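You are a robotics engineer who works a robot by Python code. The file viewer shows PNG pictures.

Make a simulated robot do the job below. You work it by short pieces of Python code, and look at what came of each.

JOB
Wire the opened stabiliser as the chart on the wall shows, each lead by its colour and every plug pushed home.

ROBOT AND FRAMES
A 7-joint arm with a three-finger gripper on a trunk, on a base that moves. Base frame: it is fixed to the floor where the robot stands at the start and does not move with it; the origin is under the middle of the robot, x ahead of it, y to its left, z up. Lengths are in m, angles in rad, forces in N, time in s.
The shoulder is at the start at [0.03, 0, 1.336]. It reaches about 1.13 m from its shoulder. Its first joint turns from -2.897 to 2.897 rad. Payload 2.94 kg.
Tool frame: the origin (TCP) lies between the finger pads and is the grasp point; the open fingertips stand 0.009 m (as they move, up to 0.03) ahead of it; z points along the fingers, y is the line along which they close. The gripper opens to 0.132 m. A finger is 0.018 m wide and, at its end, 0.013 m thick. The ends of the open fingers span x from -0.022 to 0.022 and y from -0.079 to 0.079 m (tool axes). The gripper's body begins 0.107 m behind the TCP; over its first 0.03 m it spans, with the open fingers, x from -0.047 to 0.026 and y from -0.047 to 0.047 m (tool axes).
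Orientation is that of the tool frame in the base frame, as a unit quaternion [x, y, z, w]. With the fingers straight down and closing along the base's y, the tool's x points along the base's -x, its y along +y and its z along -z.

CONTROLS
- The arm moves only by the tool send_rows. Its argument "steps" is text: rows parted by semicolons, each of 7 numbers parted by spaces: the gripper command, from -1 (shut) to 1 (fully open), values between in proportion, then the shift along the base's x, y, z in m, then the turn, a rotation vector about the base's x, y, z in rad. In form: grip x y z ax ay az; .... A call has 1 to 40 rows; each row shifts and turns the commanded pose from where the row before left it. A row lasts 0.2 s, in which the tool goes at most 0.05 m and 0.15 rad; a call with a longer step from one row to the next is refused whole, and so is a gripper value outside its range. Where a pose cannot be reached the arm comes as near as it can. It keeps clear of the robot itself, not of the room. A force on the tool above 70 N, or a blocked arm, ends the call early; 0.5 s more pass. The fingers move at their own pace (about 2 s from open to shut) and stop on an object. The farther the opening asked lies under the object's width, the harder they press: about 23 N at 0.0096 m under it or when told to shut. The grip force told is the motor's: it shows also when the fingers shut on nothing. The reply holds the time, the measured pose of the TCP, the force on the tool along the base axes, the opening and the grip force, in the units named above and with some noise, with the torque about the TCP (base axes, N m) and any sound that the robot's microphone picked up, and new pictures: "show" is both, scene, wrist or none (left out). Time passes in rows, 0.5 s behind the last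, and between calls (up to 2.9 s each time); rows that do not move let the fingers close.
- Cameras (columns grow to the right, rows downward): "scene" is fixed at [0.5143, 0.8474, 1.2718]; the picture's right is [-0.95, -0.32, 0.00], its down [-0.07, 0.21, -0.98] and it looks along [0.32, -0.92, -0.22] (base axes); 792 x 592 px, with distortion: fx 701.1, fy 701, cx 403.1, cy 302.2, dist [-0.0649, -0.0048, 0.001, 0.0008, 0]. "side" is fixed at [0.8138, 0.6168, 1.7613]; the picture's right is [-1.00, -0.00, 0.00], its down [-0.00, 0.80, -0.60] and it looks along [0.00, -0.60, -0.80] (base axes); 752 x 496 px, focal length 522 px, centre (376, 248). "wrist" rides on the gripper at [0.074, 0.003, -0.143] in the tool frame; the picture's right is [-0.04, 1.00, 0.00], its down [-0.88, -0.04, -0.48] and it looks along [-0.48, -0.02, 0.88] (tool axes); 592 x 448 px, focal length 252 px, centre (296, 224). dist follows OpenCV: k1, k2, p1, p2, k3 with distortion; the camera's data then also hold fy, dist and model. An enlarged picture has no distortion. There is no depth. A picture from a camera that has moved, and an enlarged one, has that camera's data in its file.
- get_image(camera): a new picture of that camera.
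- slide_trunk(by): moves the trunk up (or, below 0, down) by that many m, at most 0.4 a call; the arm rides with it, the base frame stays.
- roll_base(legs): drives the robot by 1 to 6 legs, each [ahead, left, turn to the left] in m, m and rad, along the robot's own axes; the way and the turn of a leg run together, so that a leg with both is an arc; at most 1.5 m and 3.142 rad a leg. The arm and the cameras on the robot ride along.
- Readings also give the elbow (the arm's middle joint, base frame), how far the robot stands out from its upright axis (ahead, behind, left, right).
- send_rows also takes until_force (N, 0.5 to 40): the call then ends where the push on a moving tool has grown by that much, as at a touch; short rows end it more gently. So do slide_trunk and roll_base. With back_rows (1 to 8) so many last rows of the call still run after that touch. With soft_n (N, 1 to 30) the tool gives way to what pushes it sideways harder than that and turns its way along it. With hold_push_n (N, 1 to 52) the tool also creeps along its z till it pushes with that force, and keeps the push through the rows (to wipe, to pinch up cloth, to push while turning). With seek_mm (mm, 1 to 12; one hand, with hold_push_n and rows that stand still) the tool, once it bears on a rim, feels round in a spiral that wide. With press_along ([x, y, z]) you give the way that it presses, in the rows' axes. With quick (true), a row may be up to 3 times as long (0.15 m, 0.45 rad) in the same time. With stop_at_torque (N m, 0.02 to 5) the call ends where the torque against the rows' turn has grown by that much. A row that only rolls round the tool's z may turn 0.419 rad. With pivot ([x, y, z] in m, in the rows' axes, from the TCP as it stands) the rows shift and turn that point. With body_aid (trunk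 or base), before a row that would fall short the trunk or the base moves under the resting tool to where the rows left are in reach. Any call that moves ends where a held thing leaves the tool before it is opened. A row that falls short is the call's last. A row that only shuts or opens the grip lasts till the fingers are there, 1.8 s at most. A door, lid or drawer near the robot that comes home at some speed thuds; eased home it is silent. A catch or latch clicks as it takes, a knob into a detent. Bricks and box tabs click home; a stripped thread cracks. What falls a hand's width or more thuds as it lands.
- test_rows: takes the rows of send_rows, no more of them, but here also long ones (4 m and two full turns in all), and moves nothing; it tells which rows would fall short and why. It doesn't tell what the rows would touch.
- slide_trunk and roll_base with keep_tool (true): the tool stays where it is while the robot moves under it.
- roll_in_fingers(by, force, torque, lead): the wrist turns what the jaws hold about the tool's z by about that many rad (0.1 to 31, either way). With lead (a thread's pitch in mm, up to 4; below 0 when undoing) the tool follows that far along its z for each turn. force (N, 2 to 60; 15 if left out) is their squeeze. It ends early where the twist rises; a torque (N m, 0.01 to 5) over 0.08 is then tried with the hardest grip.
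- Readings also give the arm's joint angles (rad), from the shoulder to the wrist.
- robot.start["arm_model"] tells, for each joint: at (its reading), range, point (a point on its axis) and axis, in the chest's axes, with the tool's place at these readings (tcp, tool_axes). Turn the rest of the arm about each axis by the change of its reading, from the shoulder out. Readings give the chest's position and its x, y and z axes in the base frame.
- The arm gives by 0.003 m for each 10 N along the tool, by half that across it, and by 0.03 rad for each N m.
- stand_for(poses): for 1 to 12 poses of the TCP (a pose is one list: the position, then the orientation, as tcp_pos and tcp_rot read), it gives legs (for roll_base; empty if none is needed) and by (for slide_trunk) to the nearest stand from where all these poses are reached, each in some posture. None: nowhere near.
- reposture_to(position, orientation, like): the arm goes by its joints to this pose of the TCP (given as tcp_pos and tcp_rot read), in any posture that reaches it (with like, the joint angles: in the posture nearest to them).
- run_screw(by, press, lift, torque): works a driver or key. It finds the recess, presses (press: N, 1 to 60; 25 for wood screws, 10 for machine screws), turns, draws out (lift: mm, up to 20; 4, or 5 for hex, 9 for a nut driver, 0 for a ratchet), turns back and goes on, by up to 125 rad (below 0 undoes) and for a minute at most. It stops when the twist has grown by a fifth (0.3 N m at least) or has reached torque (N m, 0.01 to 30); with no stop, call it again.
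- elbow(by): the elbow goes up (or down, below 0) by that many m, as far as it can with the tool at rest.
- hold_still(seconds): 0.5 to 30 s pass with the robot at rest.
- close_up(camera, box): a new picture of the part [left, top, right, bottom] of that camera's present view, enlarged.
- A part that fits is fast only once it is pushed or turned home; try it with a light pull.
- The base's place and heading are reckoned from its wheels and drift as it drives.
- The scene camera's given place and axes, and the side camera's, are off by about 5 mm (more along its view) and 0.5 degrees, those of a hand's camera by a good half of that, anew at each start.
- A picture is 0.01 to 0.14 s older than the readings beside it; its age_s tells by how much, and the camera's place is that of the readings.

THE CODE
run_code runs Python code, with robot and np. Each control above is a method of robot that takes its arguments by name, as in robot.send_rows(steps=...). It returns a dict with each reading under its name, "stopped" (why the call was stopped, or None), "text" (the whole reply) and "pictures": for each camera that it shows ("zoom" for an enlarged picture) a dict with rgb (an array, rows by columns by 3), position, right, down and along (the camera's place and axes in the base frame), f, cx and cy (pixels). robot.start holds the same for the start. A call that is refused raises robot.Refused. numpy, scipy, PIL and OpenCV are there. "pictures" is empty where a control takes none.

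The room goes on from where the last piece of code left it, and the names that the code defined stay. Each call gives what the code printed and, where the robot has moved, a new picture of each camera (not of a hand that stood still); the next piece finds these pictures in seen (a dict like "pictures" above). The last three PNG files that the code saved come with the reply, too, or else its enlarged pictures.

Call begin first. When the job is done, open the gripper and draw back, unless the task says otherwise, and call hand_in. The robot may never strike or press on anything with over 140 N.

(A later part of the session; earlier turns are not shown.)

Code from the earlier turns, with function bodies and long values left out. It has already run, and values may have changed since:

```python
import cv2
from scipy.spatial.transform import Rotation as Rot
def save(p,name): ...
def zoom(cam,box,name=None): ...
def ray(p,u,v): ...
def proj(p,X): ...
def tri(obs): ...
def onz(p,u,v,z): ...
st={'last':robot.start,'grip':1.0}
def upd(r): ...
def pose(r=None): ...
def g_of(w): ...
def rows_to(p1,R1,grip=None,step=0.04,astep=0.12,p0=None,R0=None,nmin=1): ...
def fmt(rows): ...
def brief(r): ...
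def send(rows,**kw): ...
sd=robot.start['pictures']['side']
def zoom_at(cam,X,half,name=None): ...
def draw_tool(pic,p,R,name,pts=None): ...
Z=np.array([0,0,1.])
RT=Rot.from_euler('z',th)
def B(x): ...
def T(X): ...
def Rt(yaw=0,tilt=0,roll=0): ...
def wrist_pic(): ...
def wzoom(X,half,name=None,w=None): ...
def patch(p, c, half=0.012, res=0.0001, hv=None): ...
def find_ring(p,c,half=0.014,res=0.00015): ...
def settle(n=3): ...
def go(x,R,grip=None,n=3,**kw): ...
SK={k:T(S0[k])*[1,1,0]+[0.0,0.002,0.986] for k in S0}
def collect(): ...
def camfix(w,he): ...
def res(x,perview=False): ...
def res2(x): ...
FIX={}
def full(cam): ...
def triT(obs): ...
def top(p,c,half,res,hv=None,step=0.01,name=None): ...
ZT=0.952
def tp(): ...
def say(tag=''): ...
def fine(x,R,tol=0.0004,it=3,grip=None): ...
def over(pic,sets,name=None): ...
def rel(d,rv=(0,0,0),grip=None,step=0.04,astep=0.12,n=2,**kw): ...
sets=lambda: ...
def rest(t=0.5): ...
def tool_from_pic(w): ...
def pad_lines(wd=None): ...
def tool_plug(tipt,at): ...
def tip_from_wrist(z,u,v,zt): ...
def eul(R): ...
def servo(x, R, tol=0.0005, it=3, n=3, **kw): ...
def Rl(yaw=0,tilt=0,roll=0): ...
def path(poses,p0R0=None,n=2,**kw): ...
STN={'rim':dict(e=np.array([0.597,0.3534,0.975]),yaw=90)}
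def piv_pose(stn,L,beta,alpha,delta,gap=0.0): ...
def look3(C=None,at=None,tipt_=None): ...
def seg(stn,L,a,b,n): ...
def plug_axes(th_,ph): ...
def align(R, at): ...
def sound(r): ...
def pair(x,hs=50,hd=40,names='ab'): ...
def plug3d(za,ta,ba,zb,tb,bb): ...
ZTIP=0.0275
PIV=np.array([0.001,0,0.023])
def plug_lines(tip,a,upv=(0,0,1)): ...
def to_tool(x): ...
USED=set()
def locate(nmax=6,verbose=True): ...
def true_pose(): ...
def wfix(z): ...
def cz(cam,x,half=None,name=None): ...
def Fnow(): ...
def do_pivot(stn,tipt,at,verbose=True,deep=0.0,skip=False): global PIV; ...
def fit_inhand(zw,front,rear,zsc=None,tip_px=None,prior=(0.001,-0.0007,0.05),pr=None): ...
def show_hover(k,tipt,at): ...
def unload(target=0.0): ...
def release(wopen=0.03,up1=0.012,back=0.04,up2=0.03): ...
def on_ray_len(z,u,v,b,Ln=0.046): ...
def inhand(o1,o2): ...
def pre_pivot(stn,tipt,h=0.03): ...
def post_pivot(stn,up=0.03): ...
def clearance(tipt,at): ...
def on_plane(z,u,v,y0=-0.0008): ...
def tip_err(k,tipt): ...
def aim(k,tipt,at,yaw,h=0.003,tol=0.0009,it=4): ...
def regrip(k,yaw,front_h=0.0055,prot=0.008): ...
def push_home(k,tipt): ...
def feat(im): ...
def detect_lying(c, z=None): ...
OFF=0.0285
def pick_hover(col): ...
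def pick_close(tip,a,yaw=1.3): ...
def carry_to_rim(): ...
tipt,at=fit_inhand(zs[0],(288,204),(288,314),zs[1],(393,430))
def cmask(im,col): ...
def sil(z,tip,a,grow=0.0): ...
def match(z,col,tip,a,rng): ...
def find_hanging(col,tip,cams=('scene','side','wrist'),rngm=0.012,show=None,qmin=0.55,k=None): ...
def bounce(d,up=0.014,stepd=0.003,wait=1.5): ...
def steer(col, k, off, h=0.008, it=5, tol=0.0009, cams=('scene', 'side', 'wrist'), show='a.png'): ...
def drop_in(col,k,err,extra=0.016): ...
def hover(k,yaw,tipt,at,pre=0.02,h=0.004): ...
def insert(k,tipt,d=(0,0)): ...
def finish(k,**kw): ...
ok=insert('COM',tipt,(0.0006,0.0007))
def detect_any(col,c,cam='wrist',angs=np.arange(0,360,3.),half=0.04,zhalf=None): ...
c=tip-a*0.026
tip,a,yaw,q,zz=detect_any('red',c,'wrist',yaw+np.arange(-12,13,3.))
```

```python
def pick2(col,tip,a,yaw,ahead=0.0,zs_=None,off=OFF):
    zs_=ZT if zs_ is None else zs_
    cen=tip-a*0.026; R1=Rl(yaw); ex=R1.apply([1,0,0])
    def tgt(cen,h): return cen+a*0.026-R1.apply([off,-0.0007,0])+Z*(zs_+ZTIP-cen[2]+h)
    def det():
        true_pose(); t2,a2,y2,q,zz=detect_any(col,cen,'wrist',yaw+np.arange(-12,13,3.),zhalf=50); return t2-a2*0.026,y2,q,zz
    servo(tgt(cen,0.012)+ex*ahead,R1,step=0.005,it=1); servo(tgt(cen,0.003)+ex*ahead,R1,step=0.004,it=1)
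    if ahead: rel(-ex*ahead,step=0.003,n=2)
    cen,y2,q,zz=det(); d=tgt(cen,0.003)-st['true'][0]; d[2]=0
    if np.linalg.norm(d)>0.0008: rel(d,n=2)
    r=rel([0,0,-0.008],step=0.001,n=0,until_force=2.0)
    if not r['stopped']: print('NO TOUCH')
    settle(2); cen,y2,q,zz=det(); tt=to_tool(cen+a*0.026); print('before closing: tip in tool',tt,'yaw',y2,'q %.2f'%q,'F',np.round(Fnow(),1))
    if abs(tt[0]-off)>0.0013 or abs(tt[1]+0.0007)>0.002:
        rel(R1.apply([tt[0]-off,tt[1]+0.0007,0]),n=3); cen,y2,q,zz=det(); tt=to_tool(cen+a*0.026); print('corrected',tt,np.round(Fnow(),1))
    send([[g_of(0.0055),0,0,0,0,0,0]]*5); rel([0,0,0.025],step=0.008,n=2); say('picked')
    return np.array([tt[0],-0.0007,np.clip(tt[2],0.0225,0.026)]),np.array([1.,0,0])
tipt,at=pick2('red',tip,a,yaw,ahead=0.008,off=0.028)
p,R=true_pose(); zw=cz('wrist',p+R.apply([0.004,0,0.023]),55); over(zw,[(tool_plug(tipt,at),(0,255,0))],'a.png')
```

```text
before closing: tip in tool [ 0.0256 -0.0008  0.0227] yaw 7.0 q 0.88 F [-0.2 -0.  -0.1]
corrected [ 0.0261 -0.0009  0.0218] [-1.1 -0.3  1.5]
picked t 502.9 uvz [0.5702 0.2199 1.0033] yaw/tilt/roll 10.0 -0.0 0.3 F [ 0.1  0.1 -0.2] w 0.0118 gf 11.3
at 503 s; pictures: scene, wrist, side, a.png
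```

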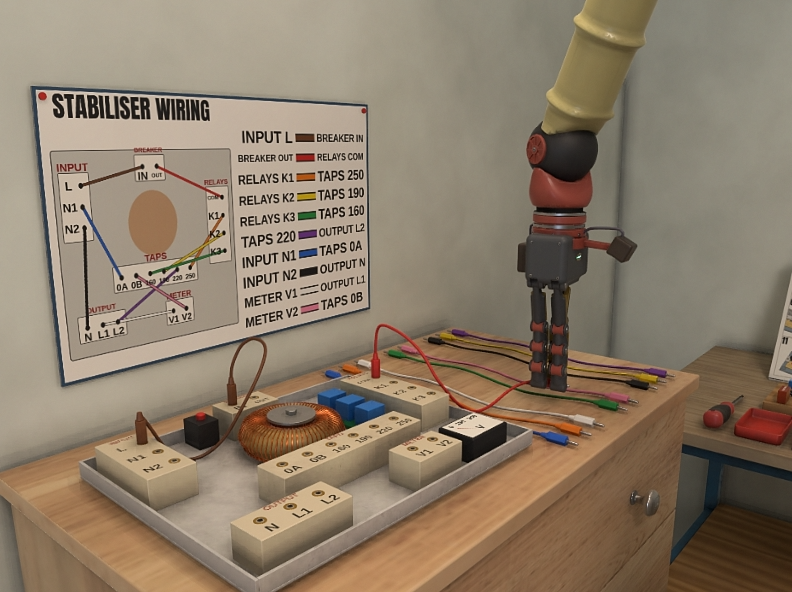

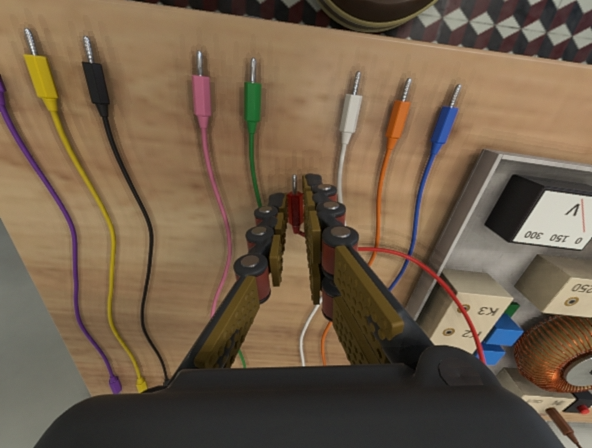

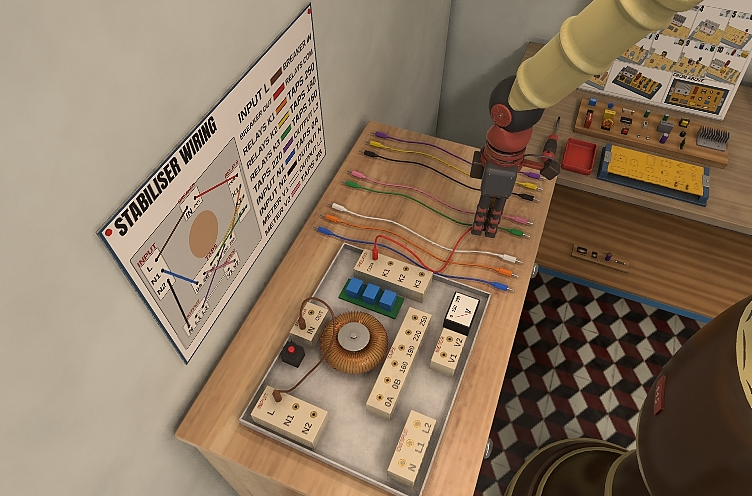

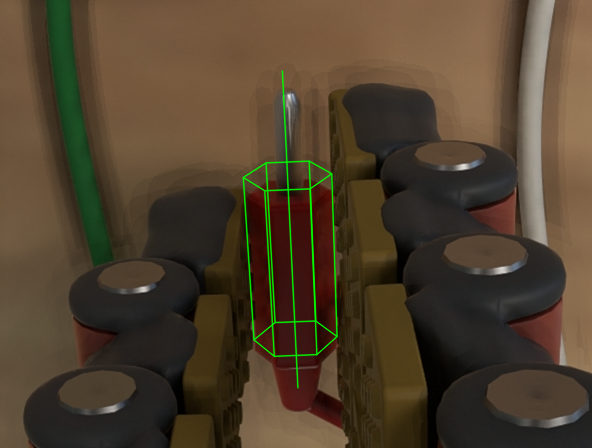

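```python
go([0.572,0.224,0.995],Rt(65),step=0.005,astep=0.08,n=2); true_pose()
r=rel([0,0,-0.02],step=0.0015,n=0,until_force=2.0); say()
send([[g_of(0.02),0,0,0,0,0,0]]*3); rel([0,0,0.003],n=2); p,R=true_pose()
tip,a,yaw,q,zz=detect_any('red',np.r_[p[:2],ZT+0.005],'wrist',65+np.arange(-12,13,3.),zhalf=50); print(tip,yaw,q)
tipt,at=pick2('red',tip,a,yaw,off=0.028)
p,R=true_pose(); zw=cz('wrist',p+R.apply([0.004,0,0.023]),55); over(zw,[(tool_plug(tipt,at),(0,255,0))],'a.png')
```

```text
t 509.5 uvz [0.5723 0.2225 0.9771] yaw/tilt/roll 65.0 0.4 -0.0 F [ 0.5  0.4 -0.4] w 0.0118 gf 11.3 STOP: stopped in row 14: the force on the tool changed by as much as was asked; the commanded pose now lies on the row's line, as far along as the tool got
[0.5583 0.1927 0.957 ] 64.0 0.8907934752557368
before closing: tip in tool [ 0.0278 -0.0002  0.0222] yaw 64.0 q 0.89 F [-0.3 -0.4 -0.2]
picked t 520.6 uvz [0.5697 0.2196 1.0032] yaw/tilt/roll 64.0 0.3 0.0 F [ 0.1 -0.5 -0.1] w 0.0118 gf 12.2
at 521 s; pictures: scene, wrist, side, a.png
```

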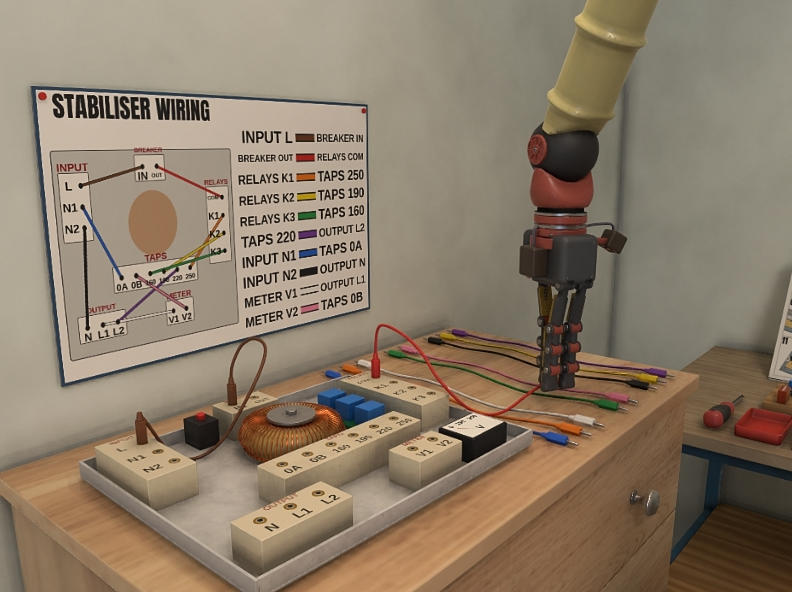

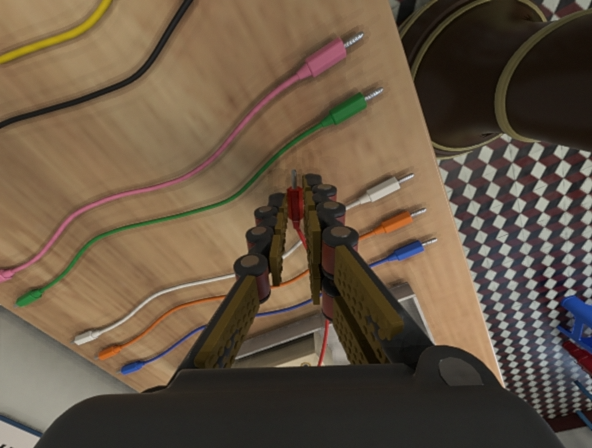

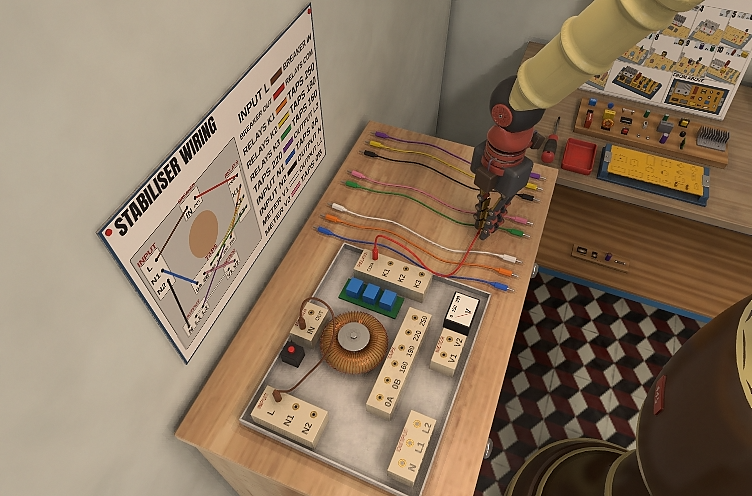

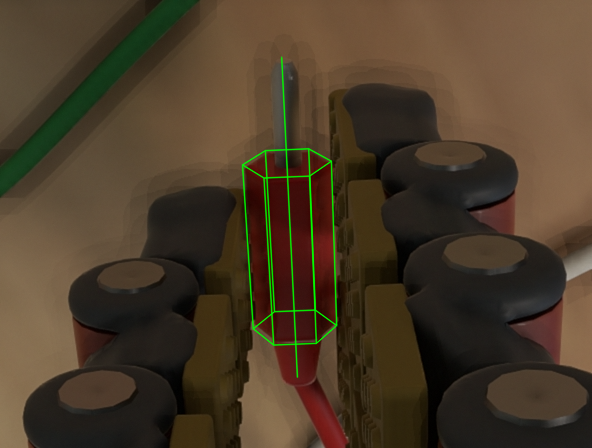

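```python
_locate=locate
def locate(nmax=6,verbose=True):
    old=st['corr']; r=_locate(nmax,verbose)
    if np.linalg.norm(st['corr'][0])<1e-7: st['corr']=old; r=true_pose()
    return r
def pre_pivot(stn,tipt,h=0.03):
    R1=Rl(stn['yaw'],49); y=np.radians(stn['yaw']); g=stn['e']+np.array([np.cos(y),np.sin(y),0])*0.006+Z*h
    go(g-R1.apply(tipt),RT*R1,step=0.012,astep=0.08); st['corr']=(np.zeros(3),Rot.identity()); locate()
def do_pivot(stn,tipt,at,verbose=True,deep=-0.0003,skip=False,endgap=0.0005):
    global PIV
    s_=(tipt[0]-0.001)/at[0] if at[0]>0.6 else 0.0265
    PIV=tipt-at*s_; L=s_-0.0017; th0=np.degrees(np.arctan2(at[2],at[0]))
    prof=np.array([(-10,54,0.0043,0),(0,50,0.0043,0),(15,45,0.0044,0),(35,37,0.0052,0),(64,22,0.0065,0),(82,8,0.0065,endgap*0.8),(90,0,0.0065,endgap)])
    f=lambda t:np.array([np.interp(t,prof[:,0],prof[:,i]) for i in (1,2,3)])
    def P(t,dd=None,gap=None):
        al,de,ga=f(t); return piv_pose(stn,L,t+al,al,de+deep if dd is None else dd,ga if gap is None else gap)
    if not skip: servo(*P(th0,-0.007,0.004),step=0.008,astep=0.08,it=1)
    locate(4,False)
    servo(*P(th0,None,0.0025),step=0.003,it=2,tol=0.0008)
    log=['start err %s F %s'%(np.round((st['true'][0]-P(th0,None,0.0025)[0])*1000,1),np.round(Fnow(),1))]
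    cuts=[t for t in (20,42,66,90) if t>th0+6]; t0=th0; pre=[P(th0,None,0.001)]; ok=True; F=np.zeros(3)
    for t1 in cuts:
        n=max(3,int((t1-t0)/3)); p0,R0=st['true']
        r=path(pre+[P(t) for t in np.linspace(t0,t1,n+1)[1:]],p0R0=(p0-F*0.0004,R0)); pre=[]; t0=t1
        F=Fnow()
        if t1==42: locate(4,False)
        else: true_pose()
        log.append('%d: err %s F %s w %.4f'%(t1,np.round((st['true'][0]-P(t1)[0])*1000,1),np.round(F,1),r['grip_width']))
        if r['stopped'] or np.linalg.norm(F)>14 or (t1==42 and np.linalg.norm(F[:2])<0.5): print('ABORT',r['stopped']); ok=False; break
    print(' | '.join(log)); return ok
go([0.58,0.27,1.07],Rt(80),step=0.012,astep=0.08,n=0)
go([0.597,0.36,1.08],Rt(90),step=0.012,astep=0.08,n=0)
stn=STN['rim']; pre_pivot(stn,tipt)
z3=cz('side',[0.63,0.37,1.0],70,'c.png')
ok=do_pivot(stn,tipt,at)
if ok: zs=post_pivot(stn)
```

```text
locate 3 d mm [-0.4  0.9  0.5] rot deg [ 0.    0.05 -0.  ] rms 0.18
start err [-0.6 -0.6 -1.4] F [-0.   0.   0.5] | 20: err [2.3 0.5 1.9] F [-0.   2.   0.2] w 0.0105 | 42: err [-1.9  1.5 -1.6] F [0.1 0.9 0.4] w 0.0099 | 66: err [0.4 0.7 0.2] F [0.1 0.4 0.2] w 0.0099 | 90: err [ 1.  -0.1  1.1] F [-0.8  2.1  4.3] w 0.0102
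 t 544.6 uvz [0.5982 0.36   1.0456] yaw/tilt/roll 89.9 -0.3 0.2 F [-0.   0.1  0.3] w 0.0101 gf 22.7 
locate 6 d mm [-0.1 -0.2 -0.1] rot deg [ 0.02  0.02 -0.09] rms 0.11
at 545 s; pictures: scene, wrist, side, c.png, a.png, b.png
```

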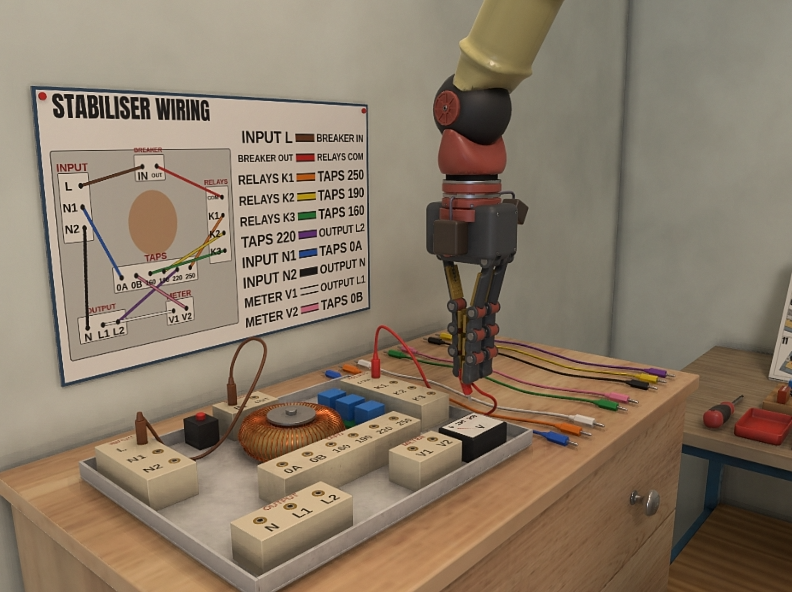

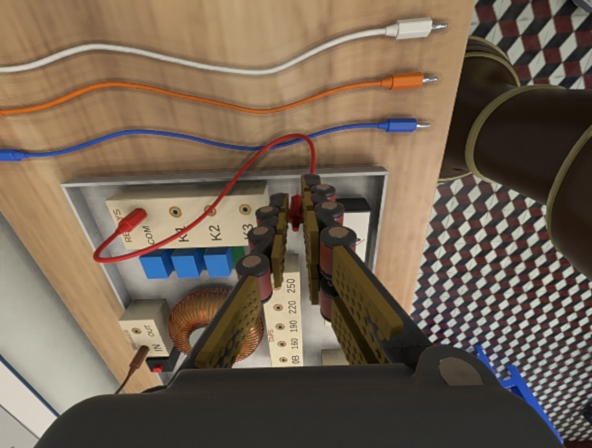

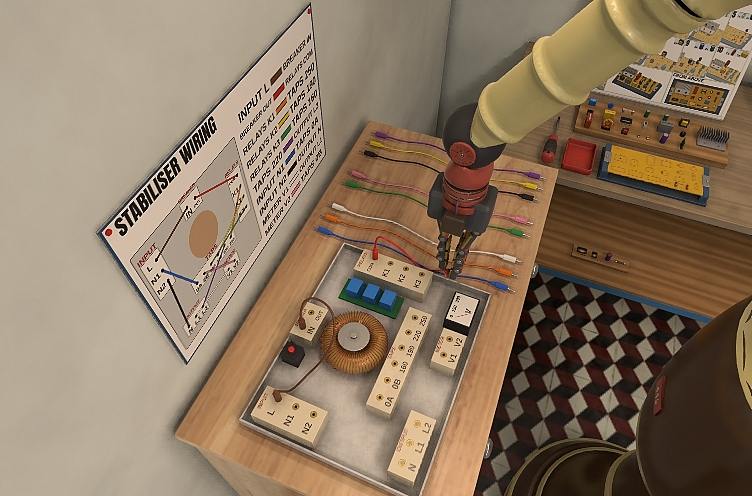

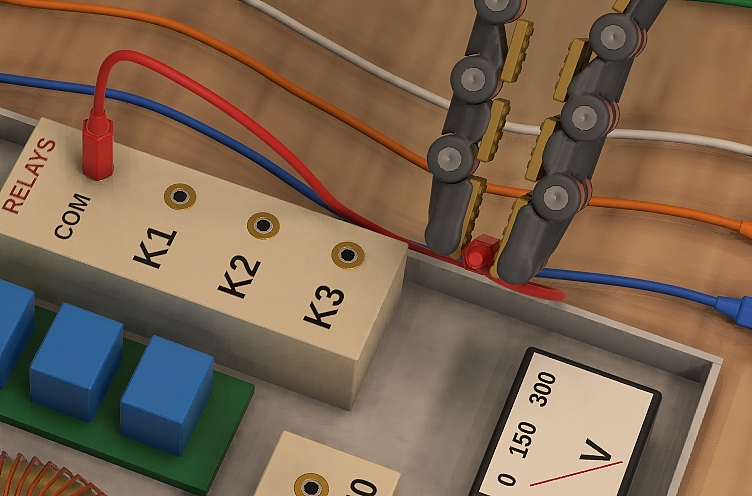

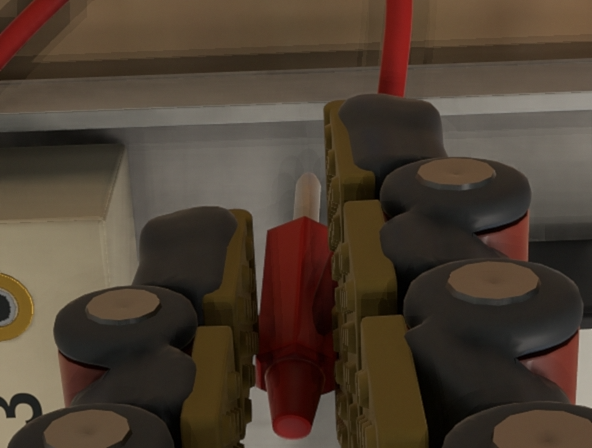

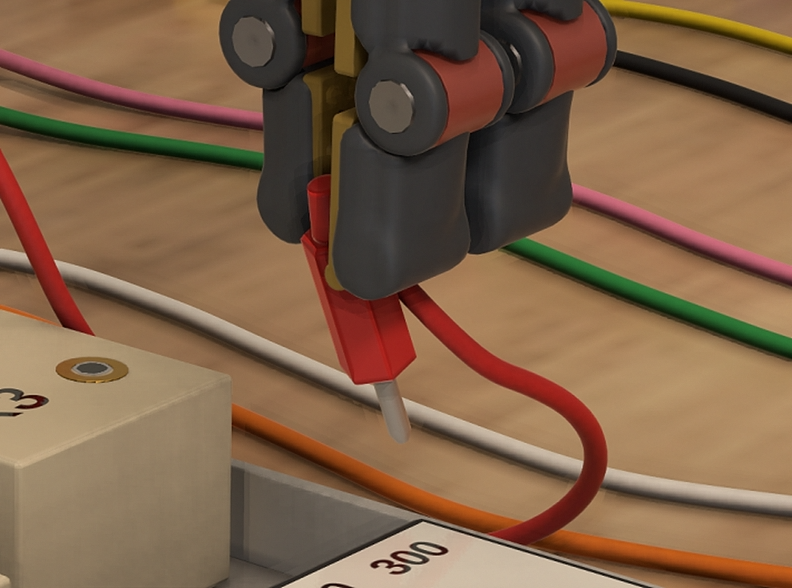

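```python
tipt,at=inhand([(zs[0],309,172),(zs[1],404,441)],[(zs[0],294,427),(zs[1],320,181)])
print(at,eul(align(Rl(-90),at))); clearance(tipt,at)
go([0.60,0.30,1.12],Rt(90),step=0.01,n=0)
go([0.70,0.26,1.17],Rt(30),step=0.01,astep=0.06,n=2); say()
```

```text
tip [0.0022 0.0019 0.0564] boot [-0.0145 -0.0013  0.0129] len 0.0466 [0.0001, 0.0001] [0.0004, 0.0004] theta 69.0
[0.3579 0.0676 0.9313] [-89.2316  20.9735  -4.1496]
lead above front face 5.0 mm, beside axis 28.4
trail above front face 20.7 mm, beside axis -12.5
thumb- above front face 16.1 mm, beside axis -0.4
 t 551.2 uvz [0.698  0.2605 1.1694] yaw/tilt/roll 30.3 -0.0 -0.2 F [ 0.1 -0.1  0.5] w 0.0101 gf 22.7
at 551 s; pictures: scene, wrist, side
```

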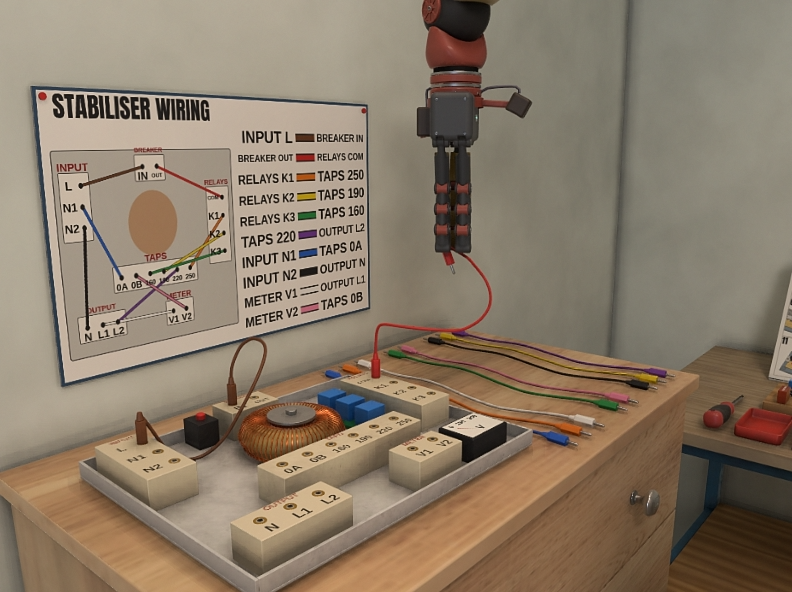

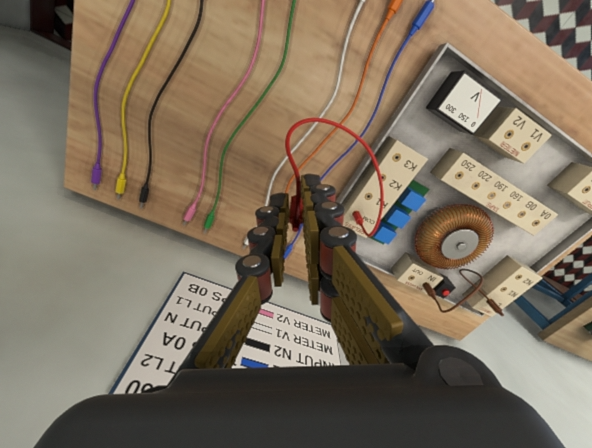

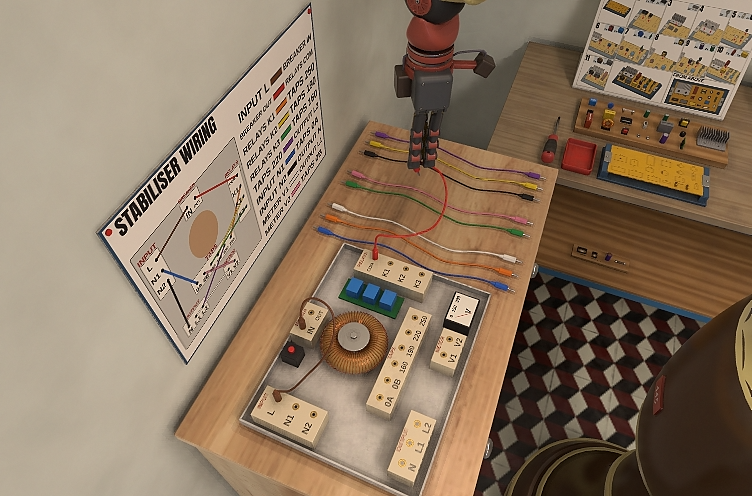

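```python
go([0.80,0.28,1.16],Rt(80),step=0.01,astep=0.06,n=0)
go([0.82,0.40,1.14],Rt(105),step=0.01,astep=0.06,n=0)
go([0.80,0.48,1.11],Rt(105,15),step=0.01,astep=0.06,n=0)
hover('OUT',100,tipt,at); zs=show_hover('OUT',tipt,at)
```

```text
locate 3 d mm [-0.3 -0.7 -0.4] rot deg [ 0.01  0.04 -0.09] rms 0.19
tip err mm [-0.1 -0.3  3.7] F [ 0.2  0.4 -0.4] iters 3
at 568 s; pictures: scene, wrist, side, a.png
```

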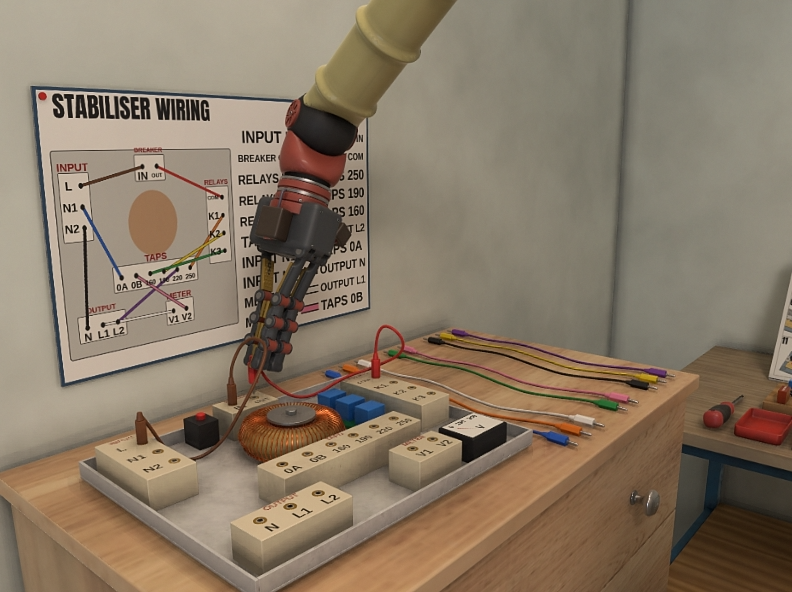

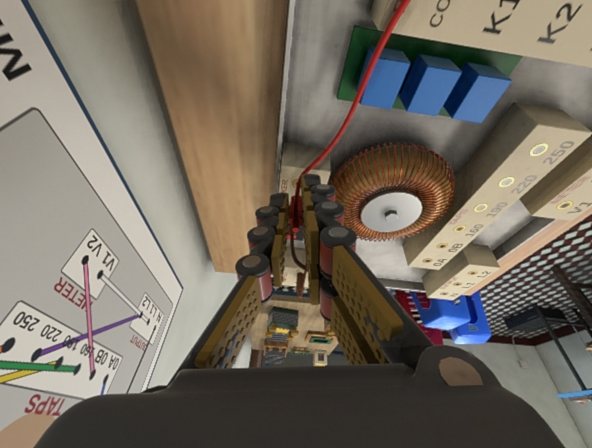

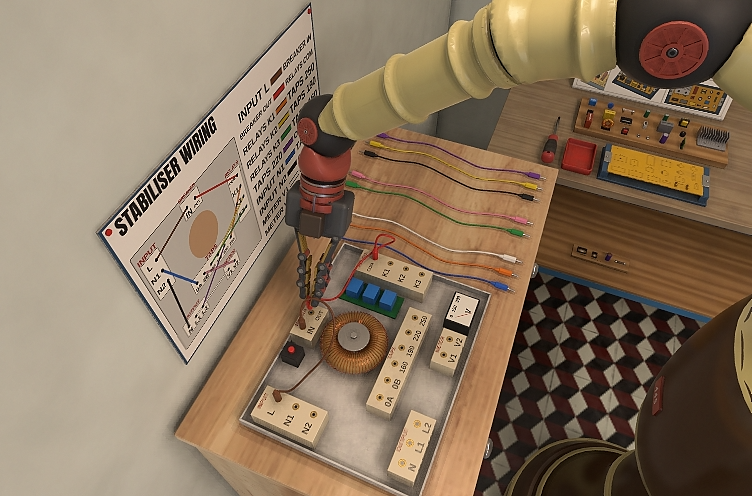

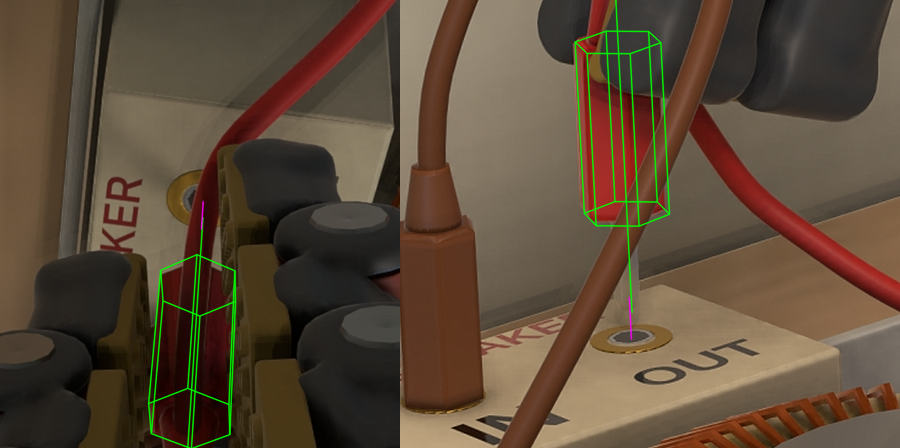

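```python
ok=insert('OUT',tipt,(0.0,-0.0012))
z2=cz('scene',SK['OUT']+[0,0,0.015],50,'a.png')
```

```text
entered [ 0.8 -3.4 -4.3] [-0.7  1.7  1.8] None
1.8mm [-2.7  0.2  2.7] | 2.7mm [-0.7  0.7  4.7] | 5.1mm [-1.8  0.2  8.2] | 6.4mm [-2.4  0.8 10.1] | 7.3mm [-2.5  0.9  8.2] SNAP | 7.6mm [-1.   1.4 10.7] | 7.7mm [-3.7  0.8 15.5]
tip now [  1.1  -3.  -15. ] ['heard: snap'] None
at 579 s; pictures: scene, wrist, side, a.png
```

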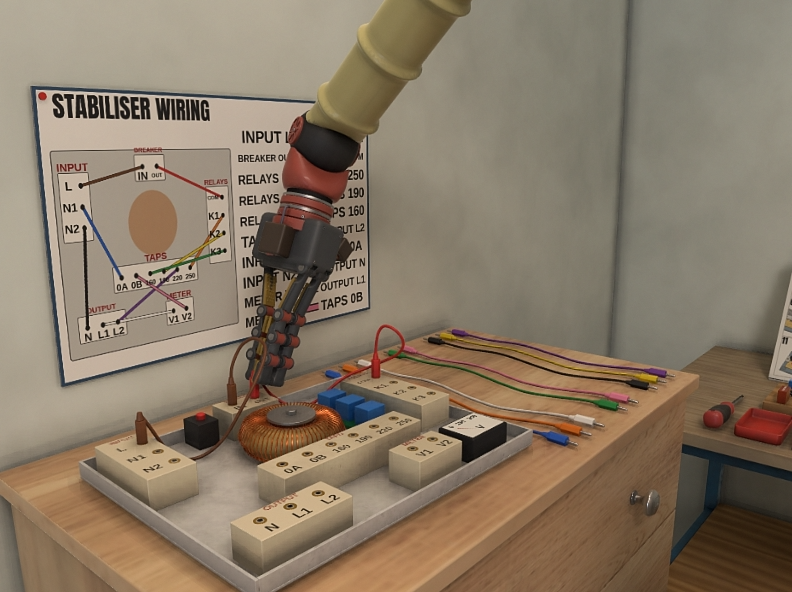

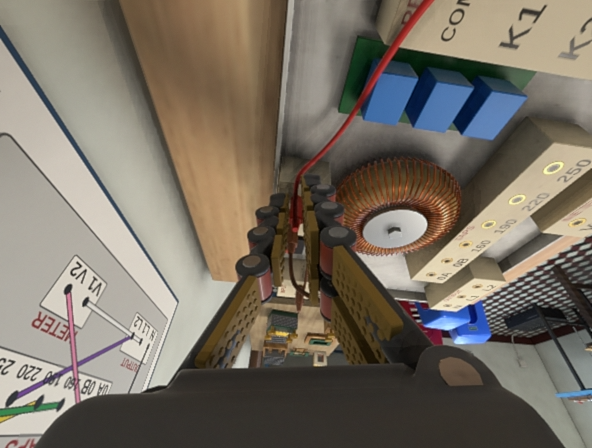

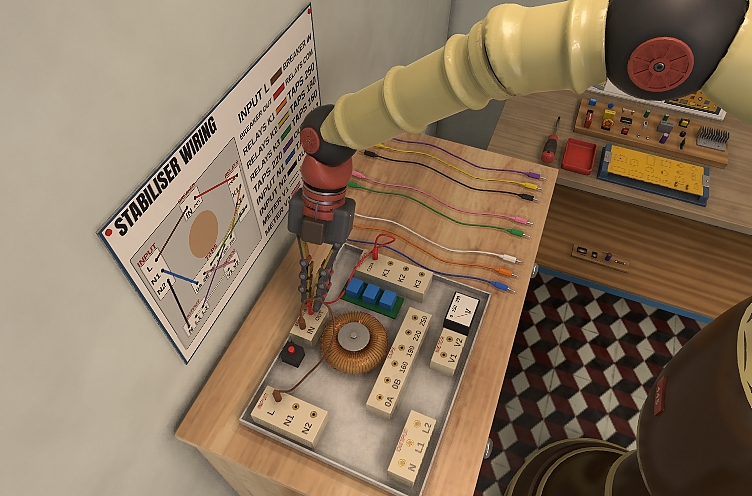

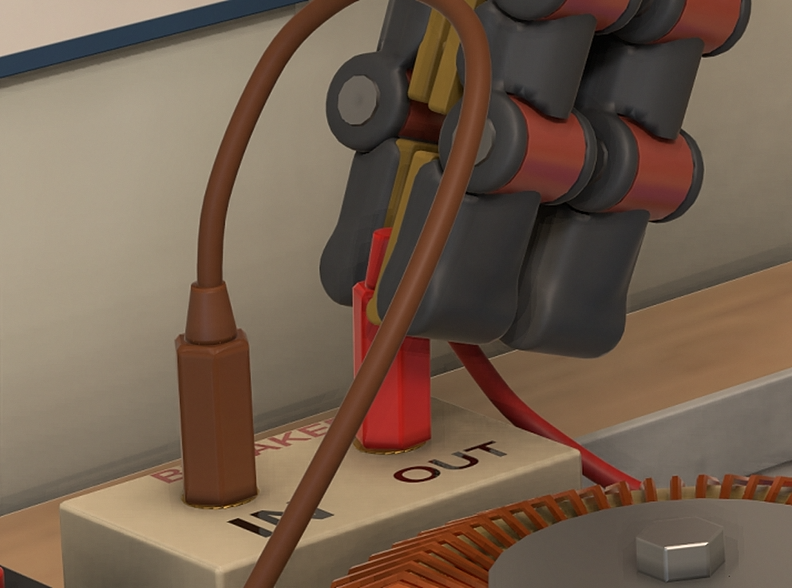

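```python
def careful(d,thr=1.8,step=0.005):
    r=rel(d,step=step,n=0,until_force=thr)
    if r['stopped']: print('CAUGHT?',np.round(Fnow(),1),tp()[0])
    return not r['stopped']
def release2(moves,wopen=0.024):
    unload(); rel([0,0,-0.001],n=2); send([[g_of(wopen),0,0,0,0,0,0]]*3)
    for d in moves:
        if not careful(d): return False
    say('released'); return True
ok=release2([[0,-0.004,0.025],[0,-0.025,0.06]]); USED.add('OUT')
z2=cz('scene',[0.76,0.47,1.03],120,'a.png')
if ok:
    go([0.70,0.40,1.19],Rt(60),step=0.025,n=0); go([0.53,0.12,1.12],Rt(0),step=0.035,n=0)
    tip,a,yaw,zz=pick_hover('black'); over(zz,[(plug_lines(tip,a),(0,255,0))],'b.png')
```

```text
unloaded F [3.4 0.  0.6] [0.7871 0.5016 1.032 ]
released t 589.5 uvz [0.7854 0.4706 1.117 ] yaw/tilt/roll 100.7 21.0 -4.1 F [-0.  -0.8  0.6] w 0.024 gf 0.0 
black [0.4822 0.0807 0.957 ] 3.0 quality 0.67
at 597 s; pictures: scene, wrist, side, a.png, b.png
```

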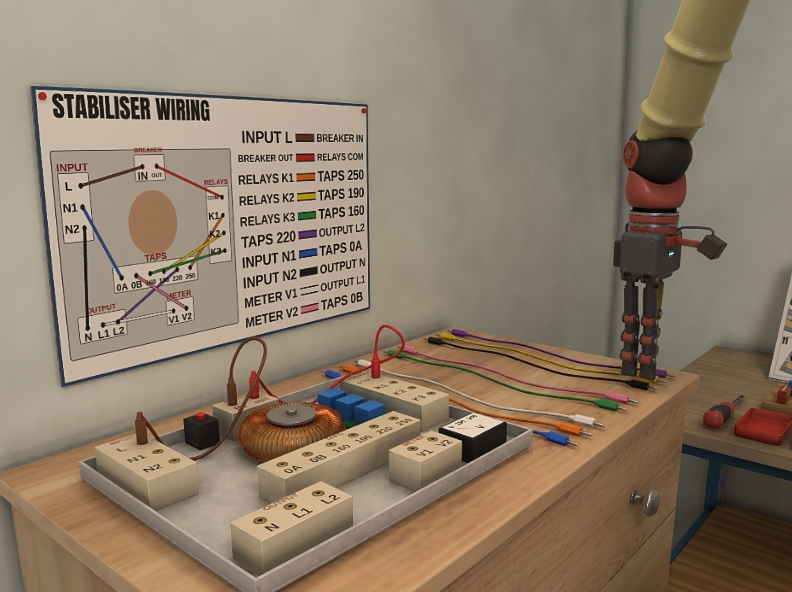

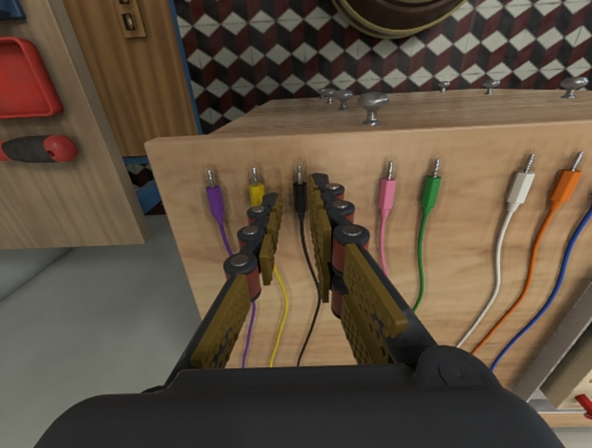

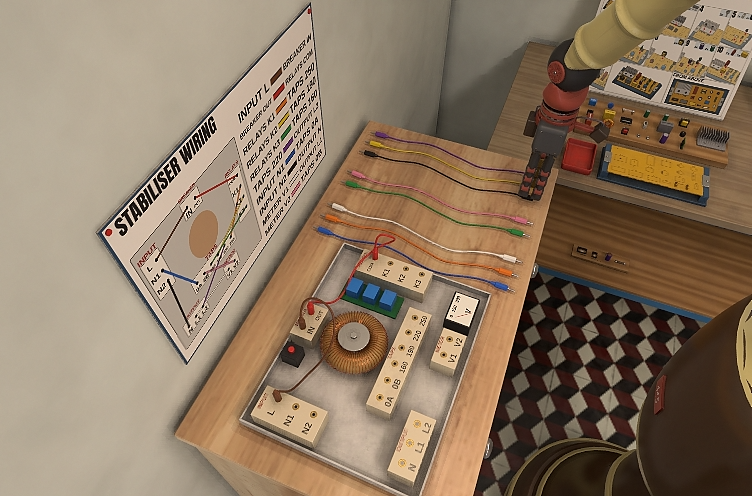

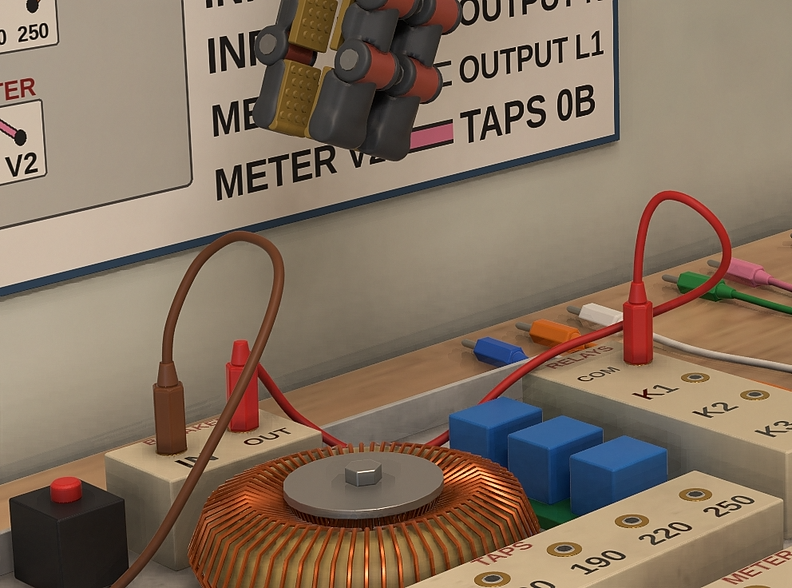

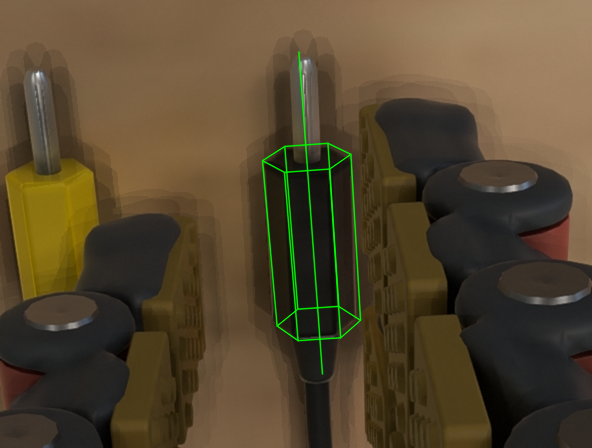

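```python
def carry_to_rim():
    p=tp()[0]
    go([0.50,p[1]+0.01,1.20],Rt(5),step=0.018,n=0)
    go([0.56,0.30,1.15],Rt(60),step=0.018,astep=0.1,n=0)
    go([0.597,0.36,1.10],Rt(90),step=0.015,astep=0.1,n=0)
tipt,at=pick_close(tip,a); tipt[0]-=0.0005
p,R=true_pose(); zw=cz('wrist',p+R.apply([0.008,0,0.023]),50); over(zw,[(tool_plug(tipt,at),(0,255,0))],'c.png')
carry_to_rim()
stn=STN['rim']; pre_pivot(stn,tipt)
ok=do_pivot(stn,tipt,at)
if ok: zs=post_pivot(stn)
```

```text
before closing: tip in tool [ 0.028  -0.0035  0.0228] q 0.61 F [ 0.1 -0.2  0.3]
corrected [ 0.029  -0.001   0.0226] [-0.1 -0.5  0.1]
picked t 606.8 uvz [0.5119 0.0837 1.0044] yaw/tilt/roll 1.5 -0.2 -0.2 F [-0.5  0.1  0.2] w 0.0114 gf 11.1 
locate 2 d mm [-0.4  1.2  0. ] rot deg [0.01 0.02 0.03] rms 0.20
start err [-0.3 -0.4 -1.7] F [-0.1  0.1 -0.1] | 20: err [0.2 3.3 1.4] F [ 0.8  6.6 -0.1] w 0.0114 | 42: err [-0.1  1.1 -0.5] F [-0.9  2.5  0.2] w 0.0101 | 66: err [0.9 1.8 0.9] F [0.4 1.6 0.2] w 0.0101 | 90: err [ 0.1 -1.2 -1.2] F [ 0.3  1.  -0.1] w 0.0101
 t 635.1 uvz [0.5987 0.3577 1.0467] yaw/tilt/roll 90.1 -0.3 0.3 F [-0.2  0.4 -0.1] w 0.0101 gf 23.2 
locate 6 d mm [-1.   0.2 -0.4] rot deg [-0.01  0.01 -0.03] rms 0.13
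at 635 s; pictures: scene, wrist, side, c.png, a.png, b.png
```

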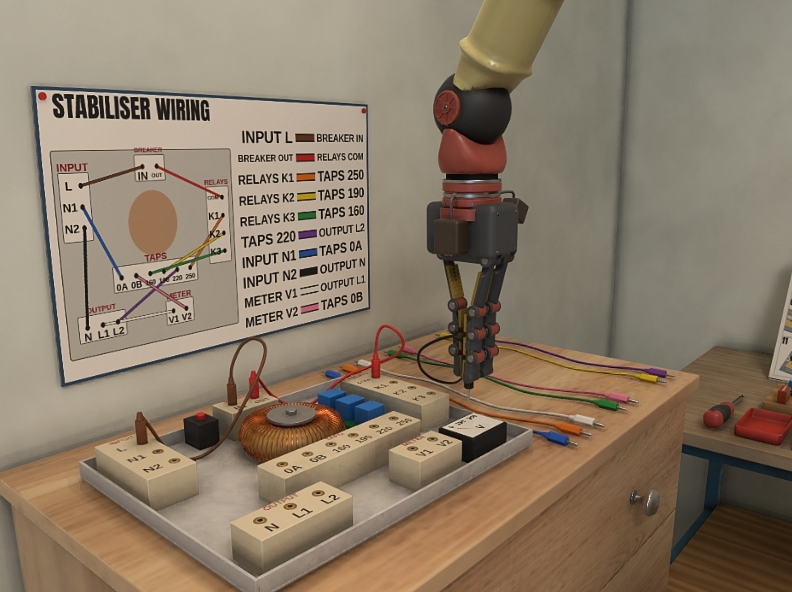

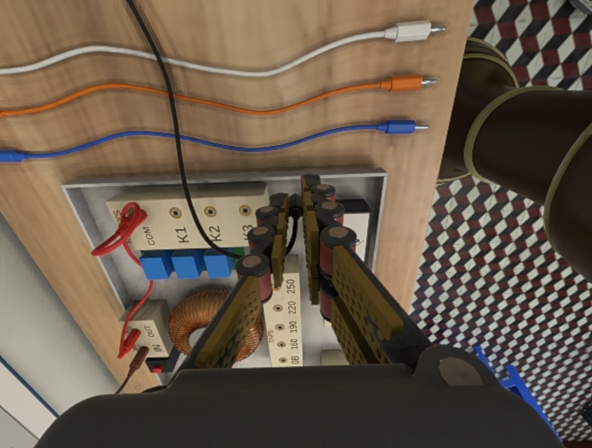

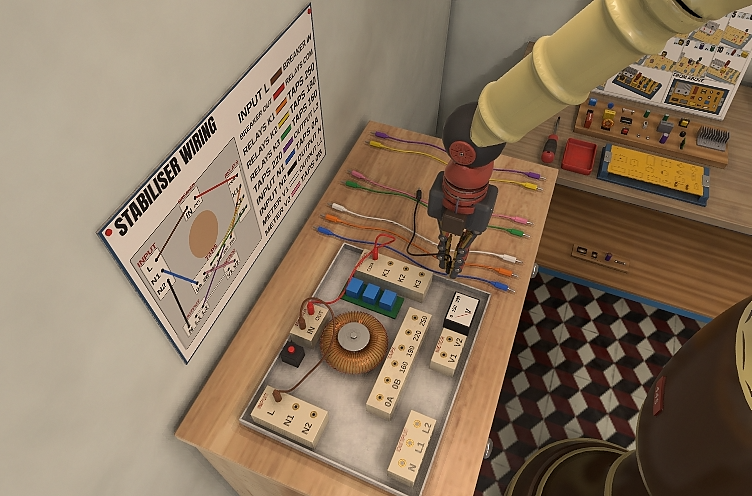

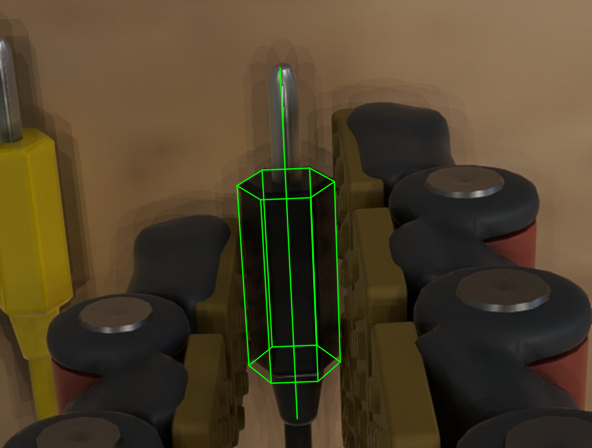

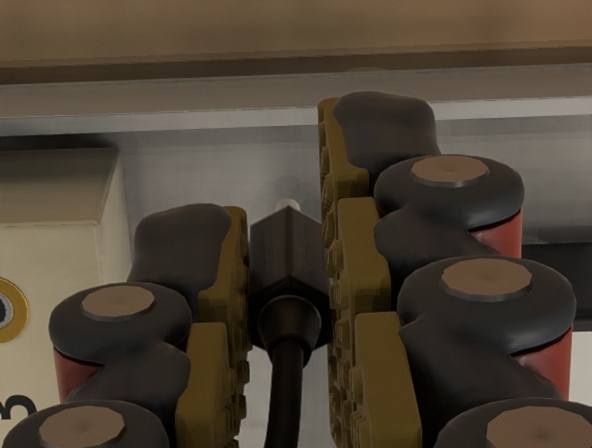

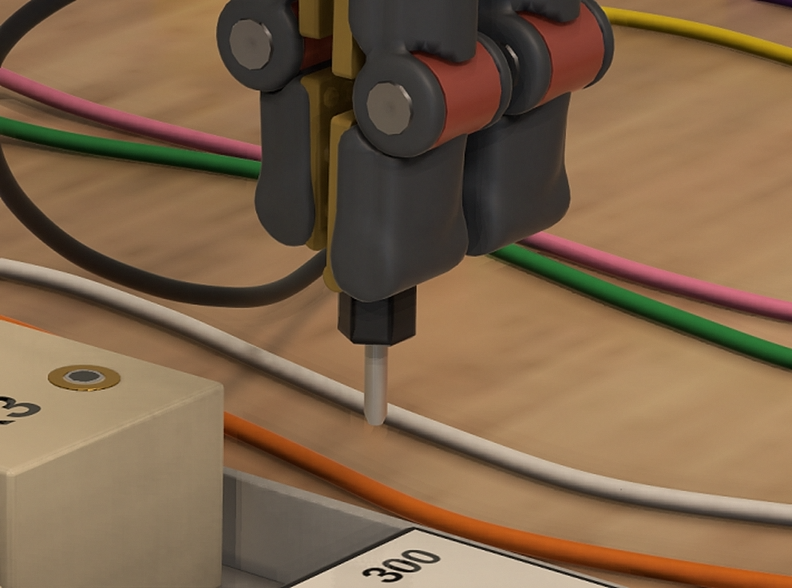

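```python
tipt,at=fit_inhand(zs[0],(290,206),(288,278),zs[1],(375,426))
def lift_hang(col,xy,yaw):
    go([0.62,0.30,1.18],Rt(60),step=0.015,astep=0.08,n=0)
    go([0.63,0.25,1.33],Rt(0),step=0.015,astep=0.08,n=0)
    o=Rl(yaw).apply([-0.036,-0.034,0])
    go([xy[0]-o[0],xy[1]-o[1],1.33],Rt(yaw),step=0.012,astep=0.07,n=0); rest(2.5); st['corr']=(np.zeros(3),Rot.identity()); p,R=true_pose()
    t,qs,e=find_hanging(col,p+R.apply([-0.036,-0.034,0.296]),rngm=0.03,show='a.png'); print(t,qs,e,None if t is None else R.inv().apply(t-p)); return t
t=lift_hang('black',(0.487,0.385),-90)
```

```text
tip [-0.0021  0.0002  0.0528] angles [-0.9853 -0.4101] res [-0.3  0.1  0.1 -0.1  0.3 -0.1]
[0.4765 0.3954 1.0314] [0.94, 0.79, 0.61] [0.0002, 0.0002, 0.0001] [-0.0256 -0.0455  0.298 ]
at 652 s; pictures: scene, wrist, side, a.png
```

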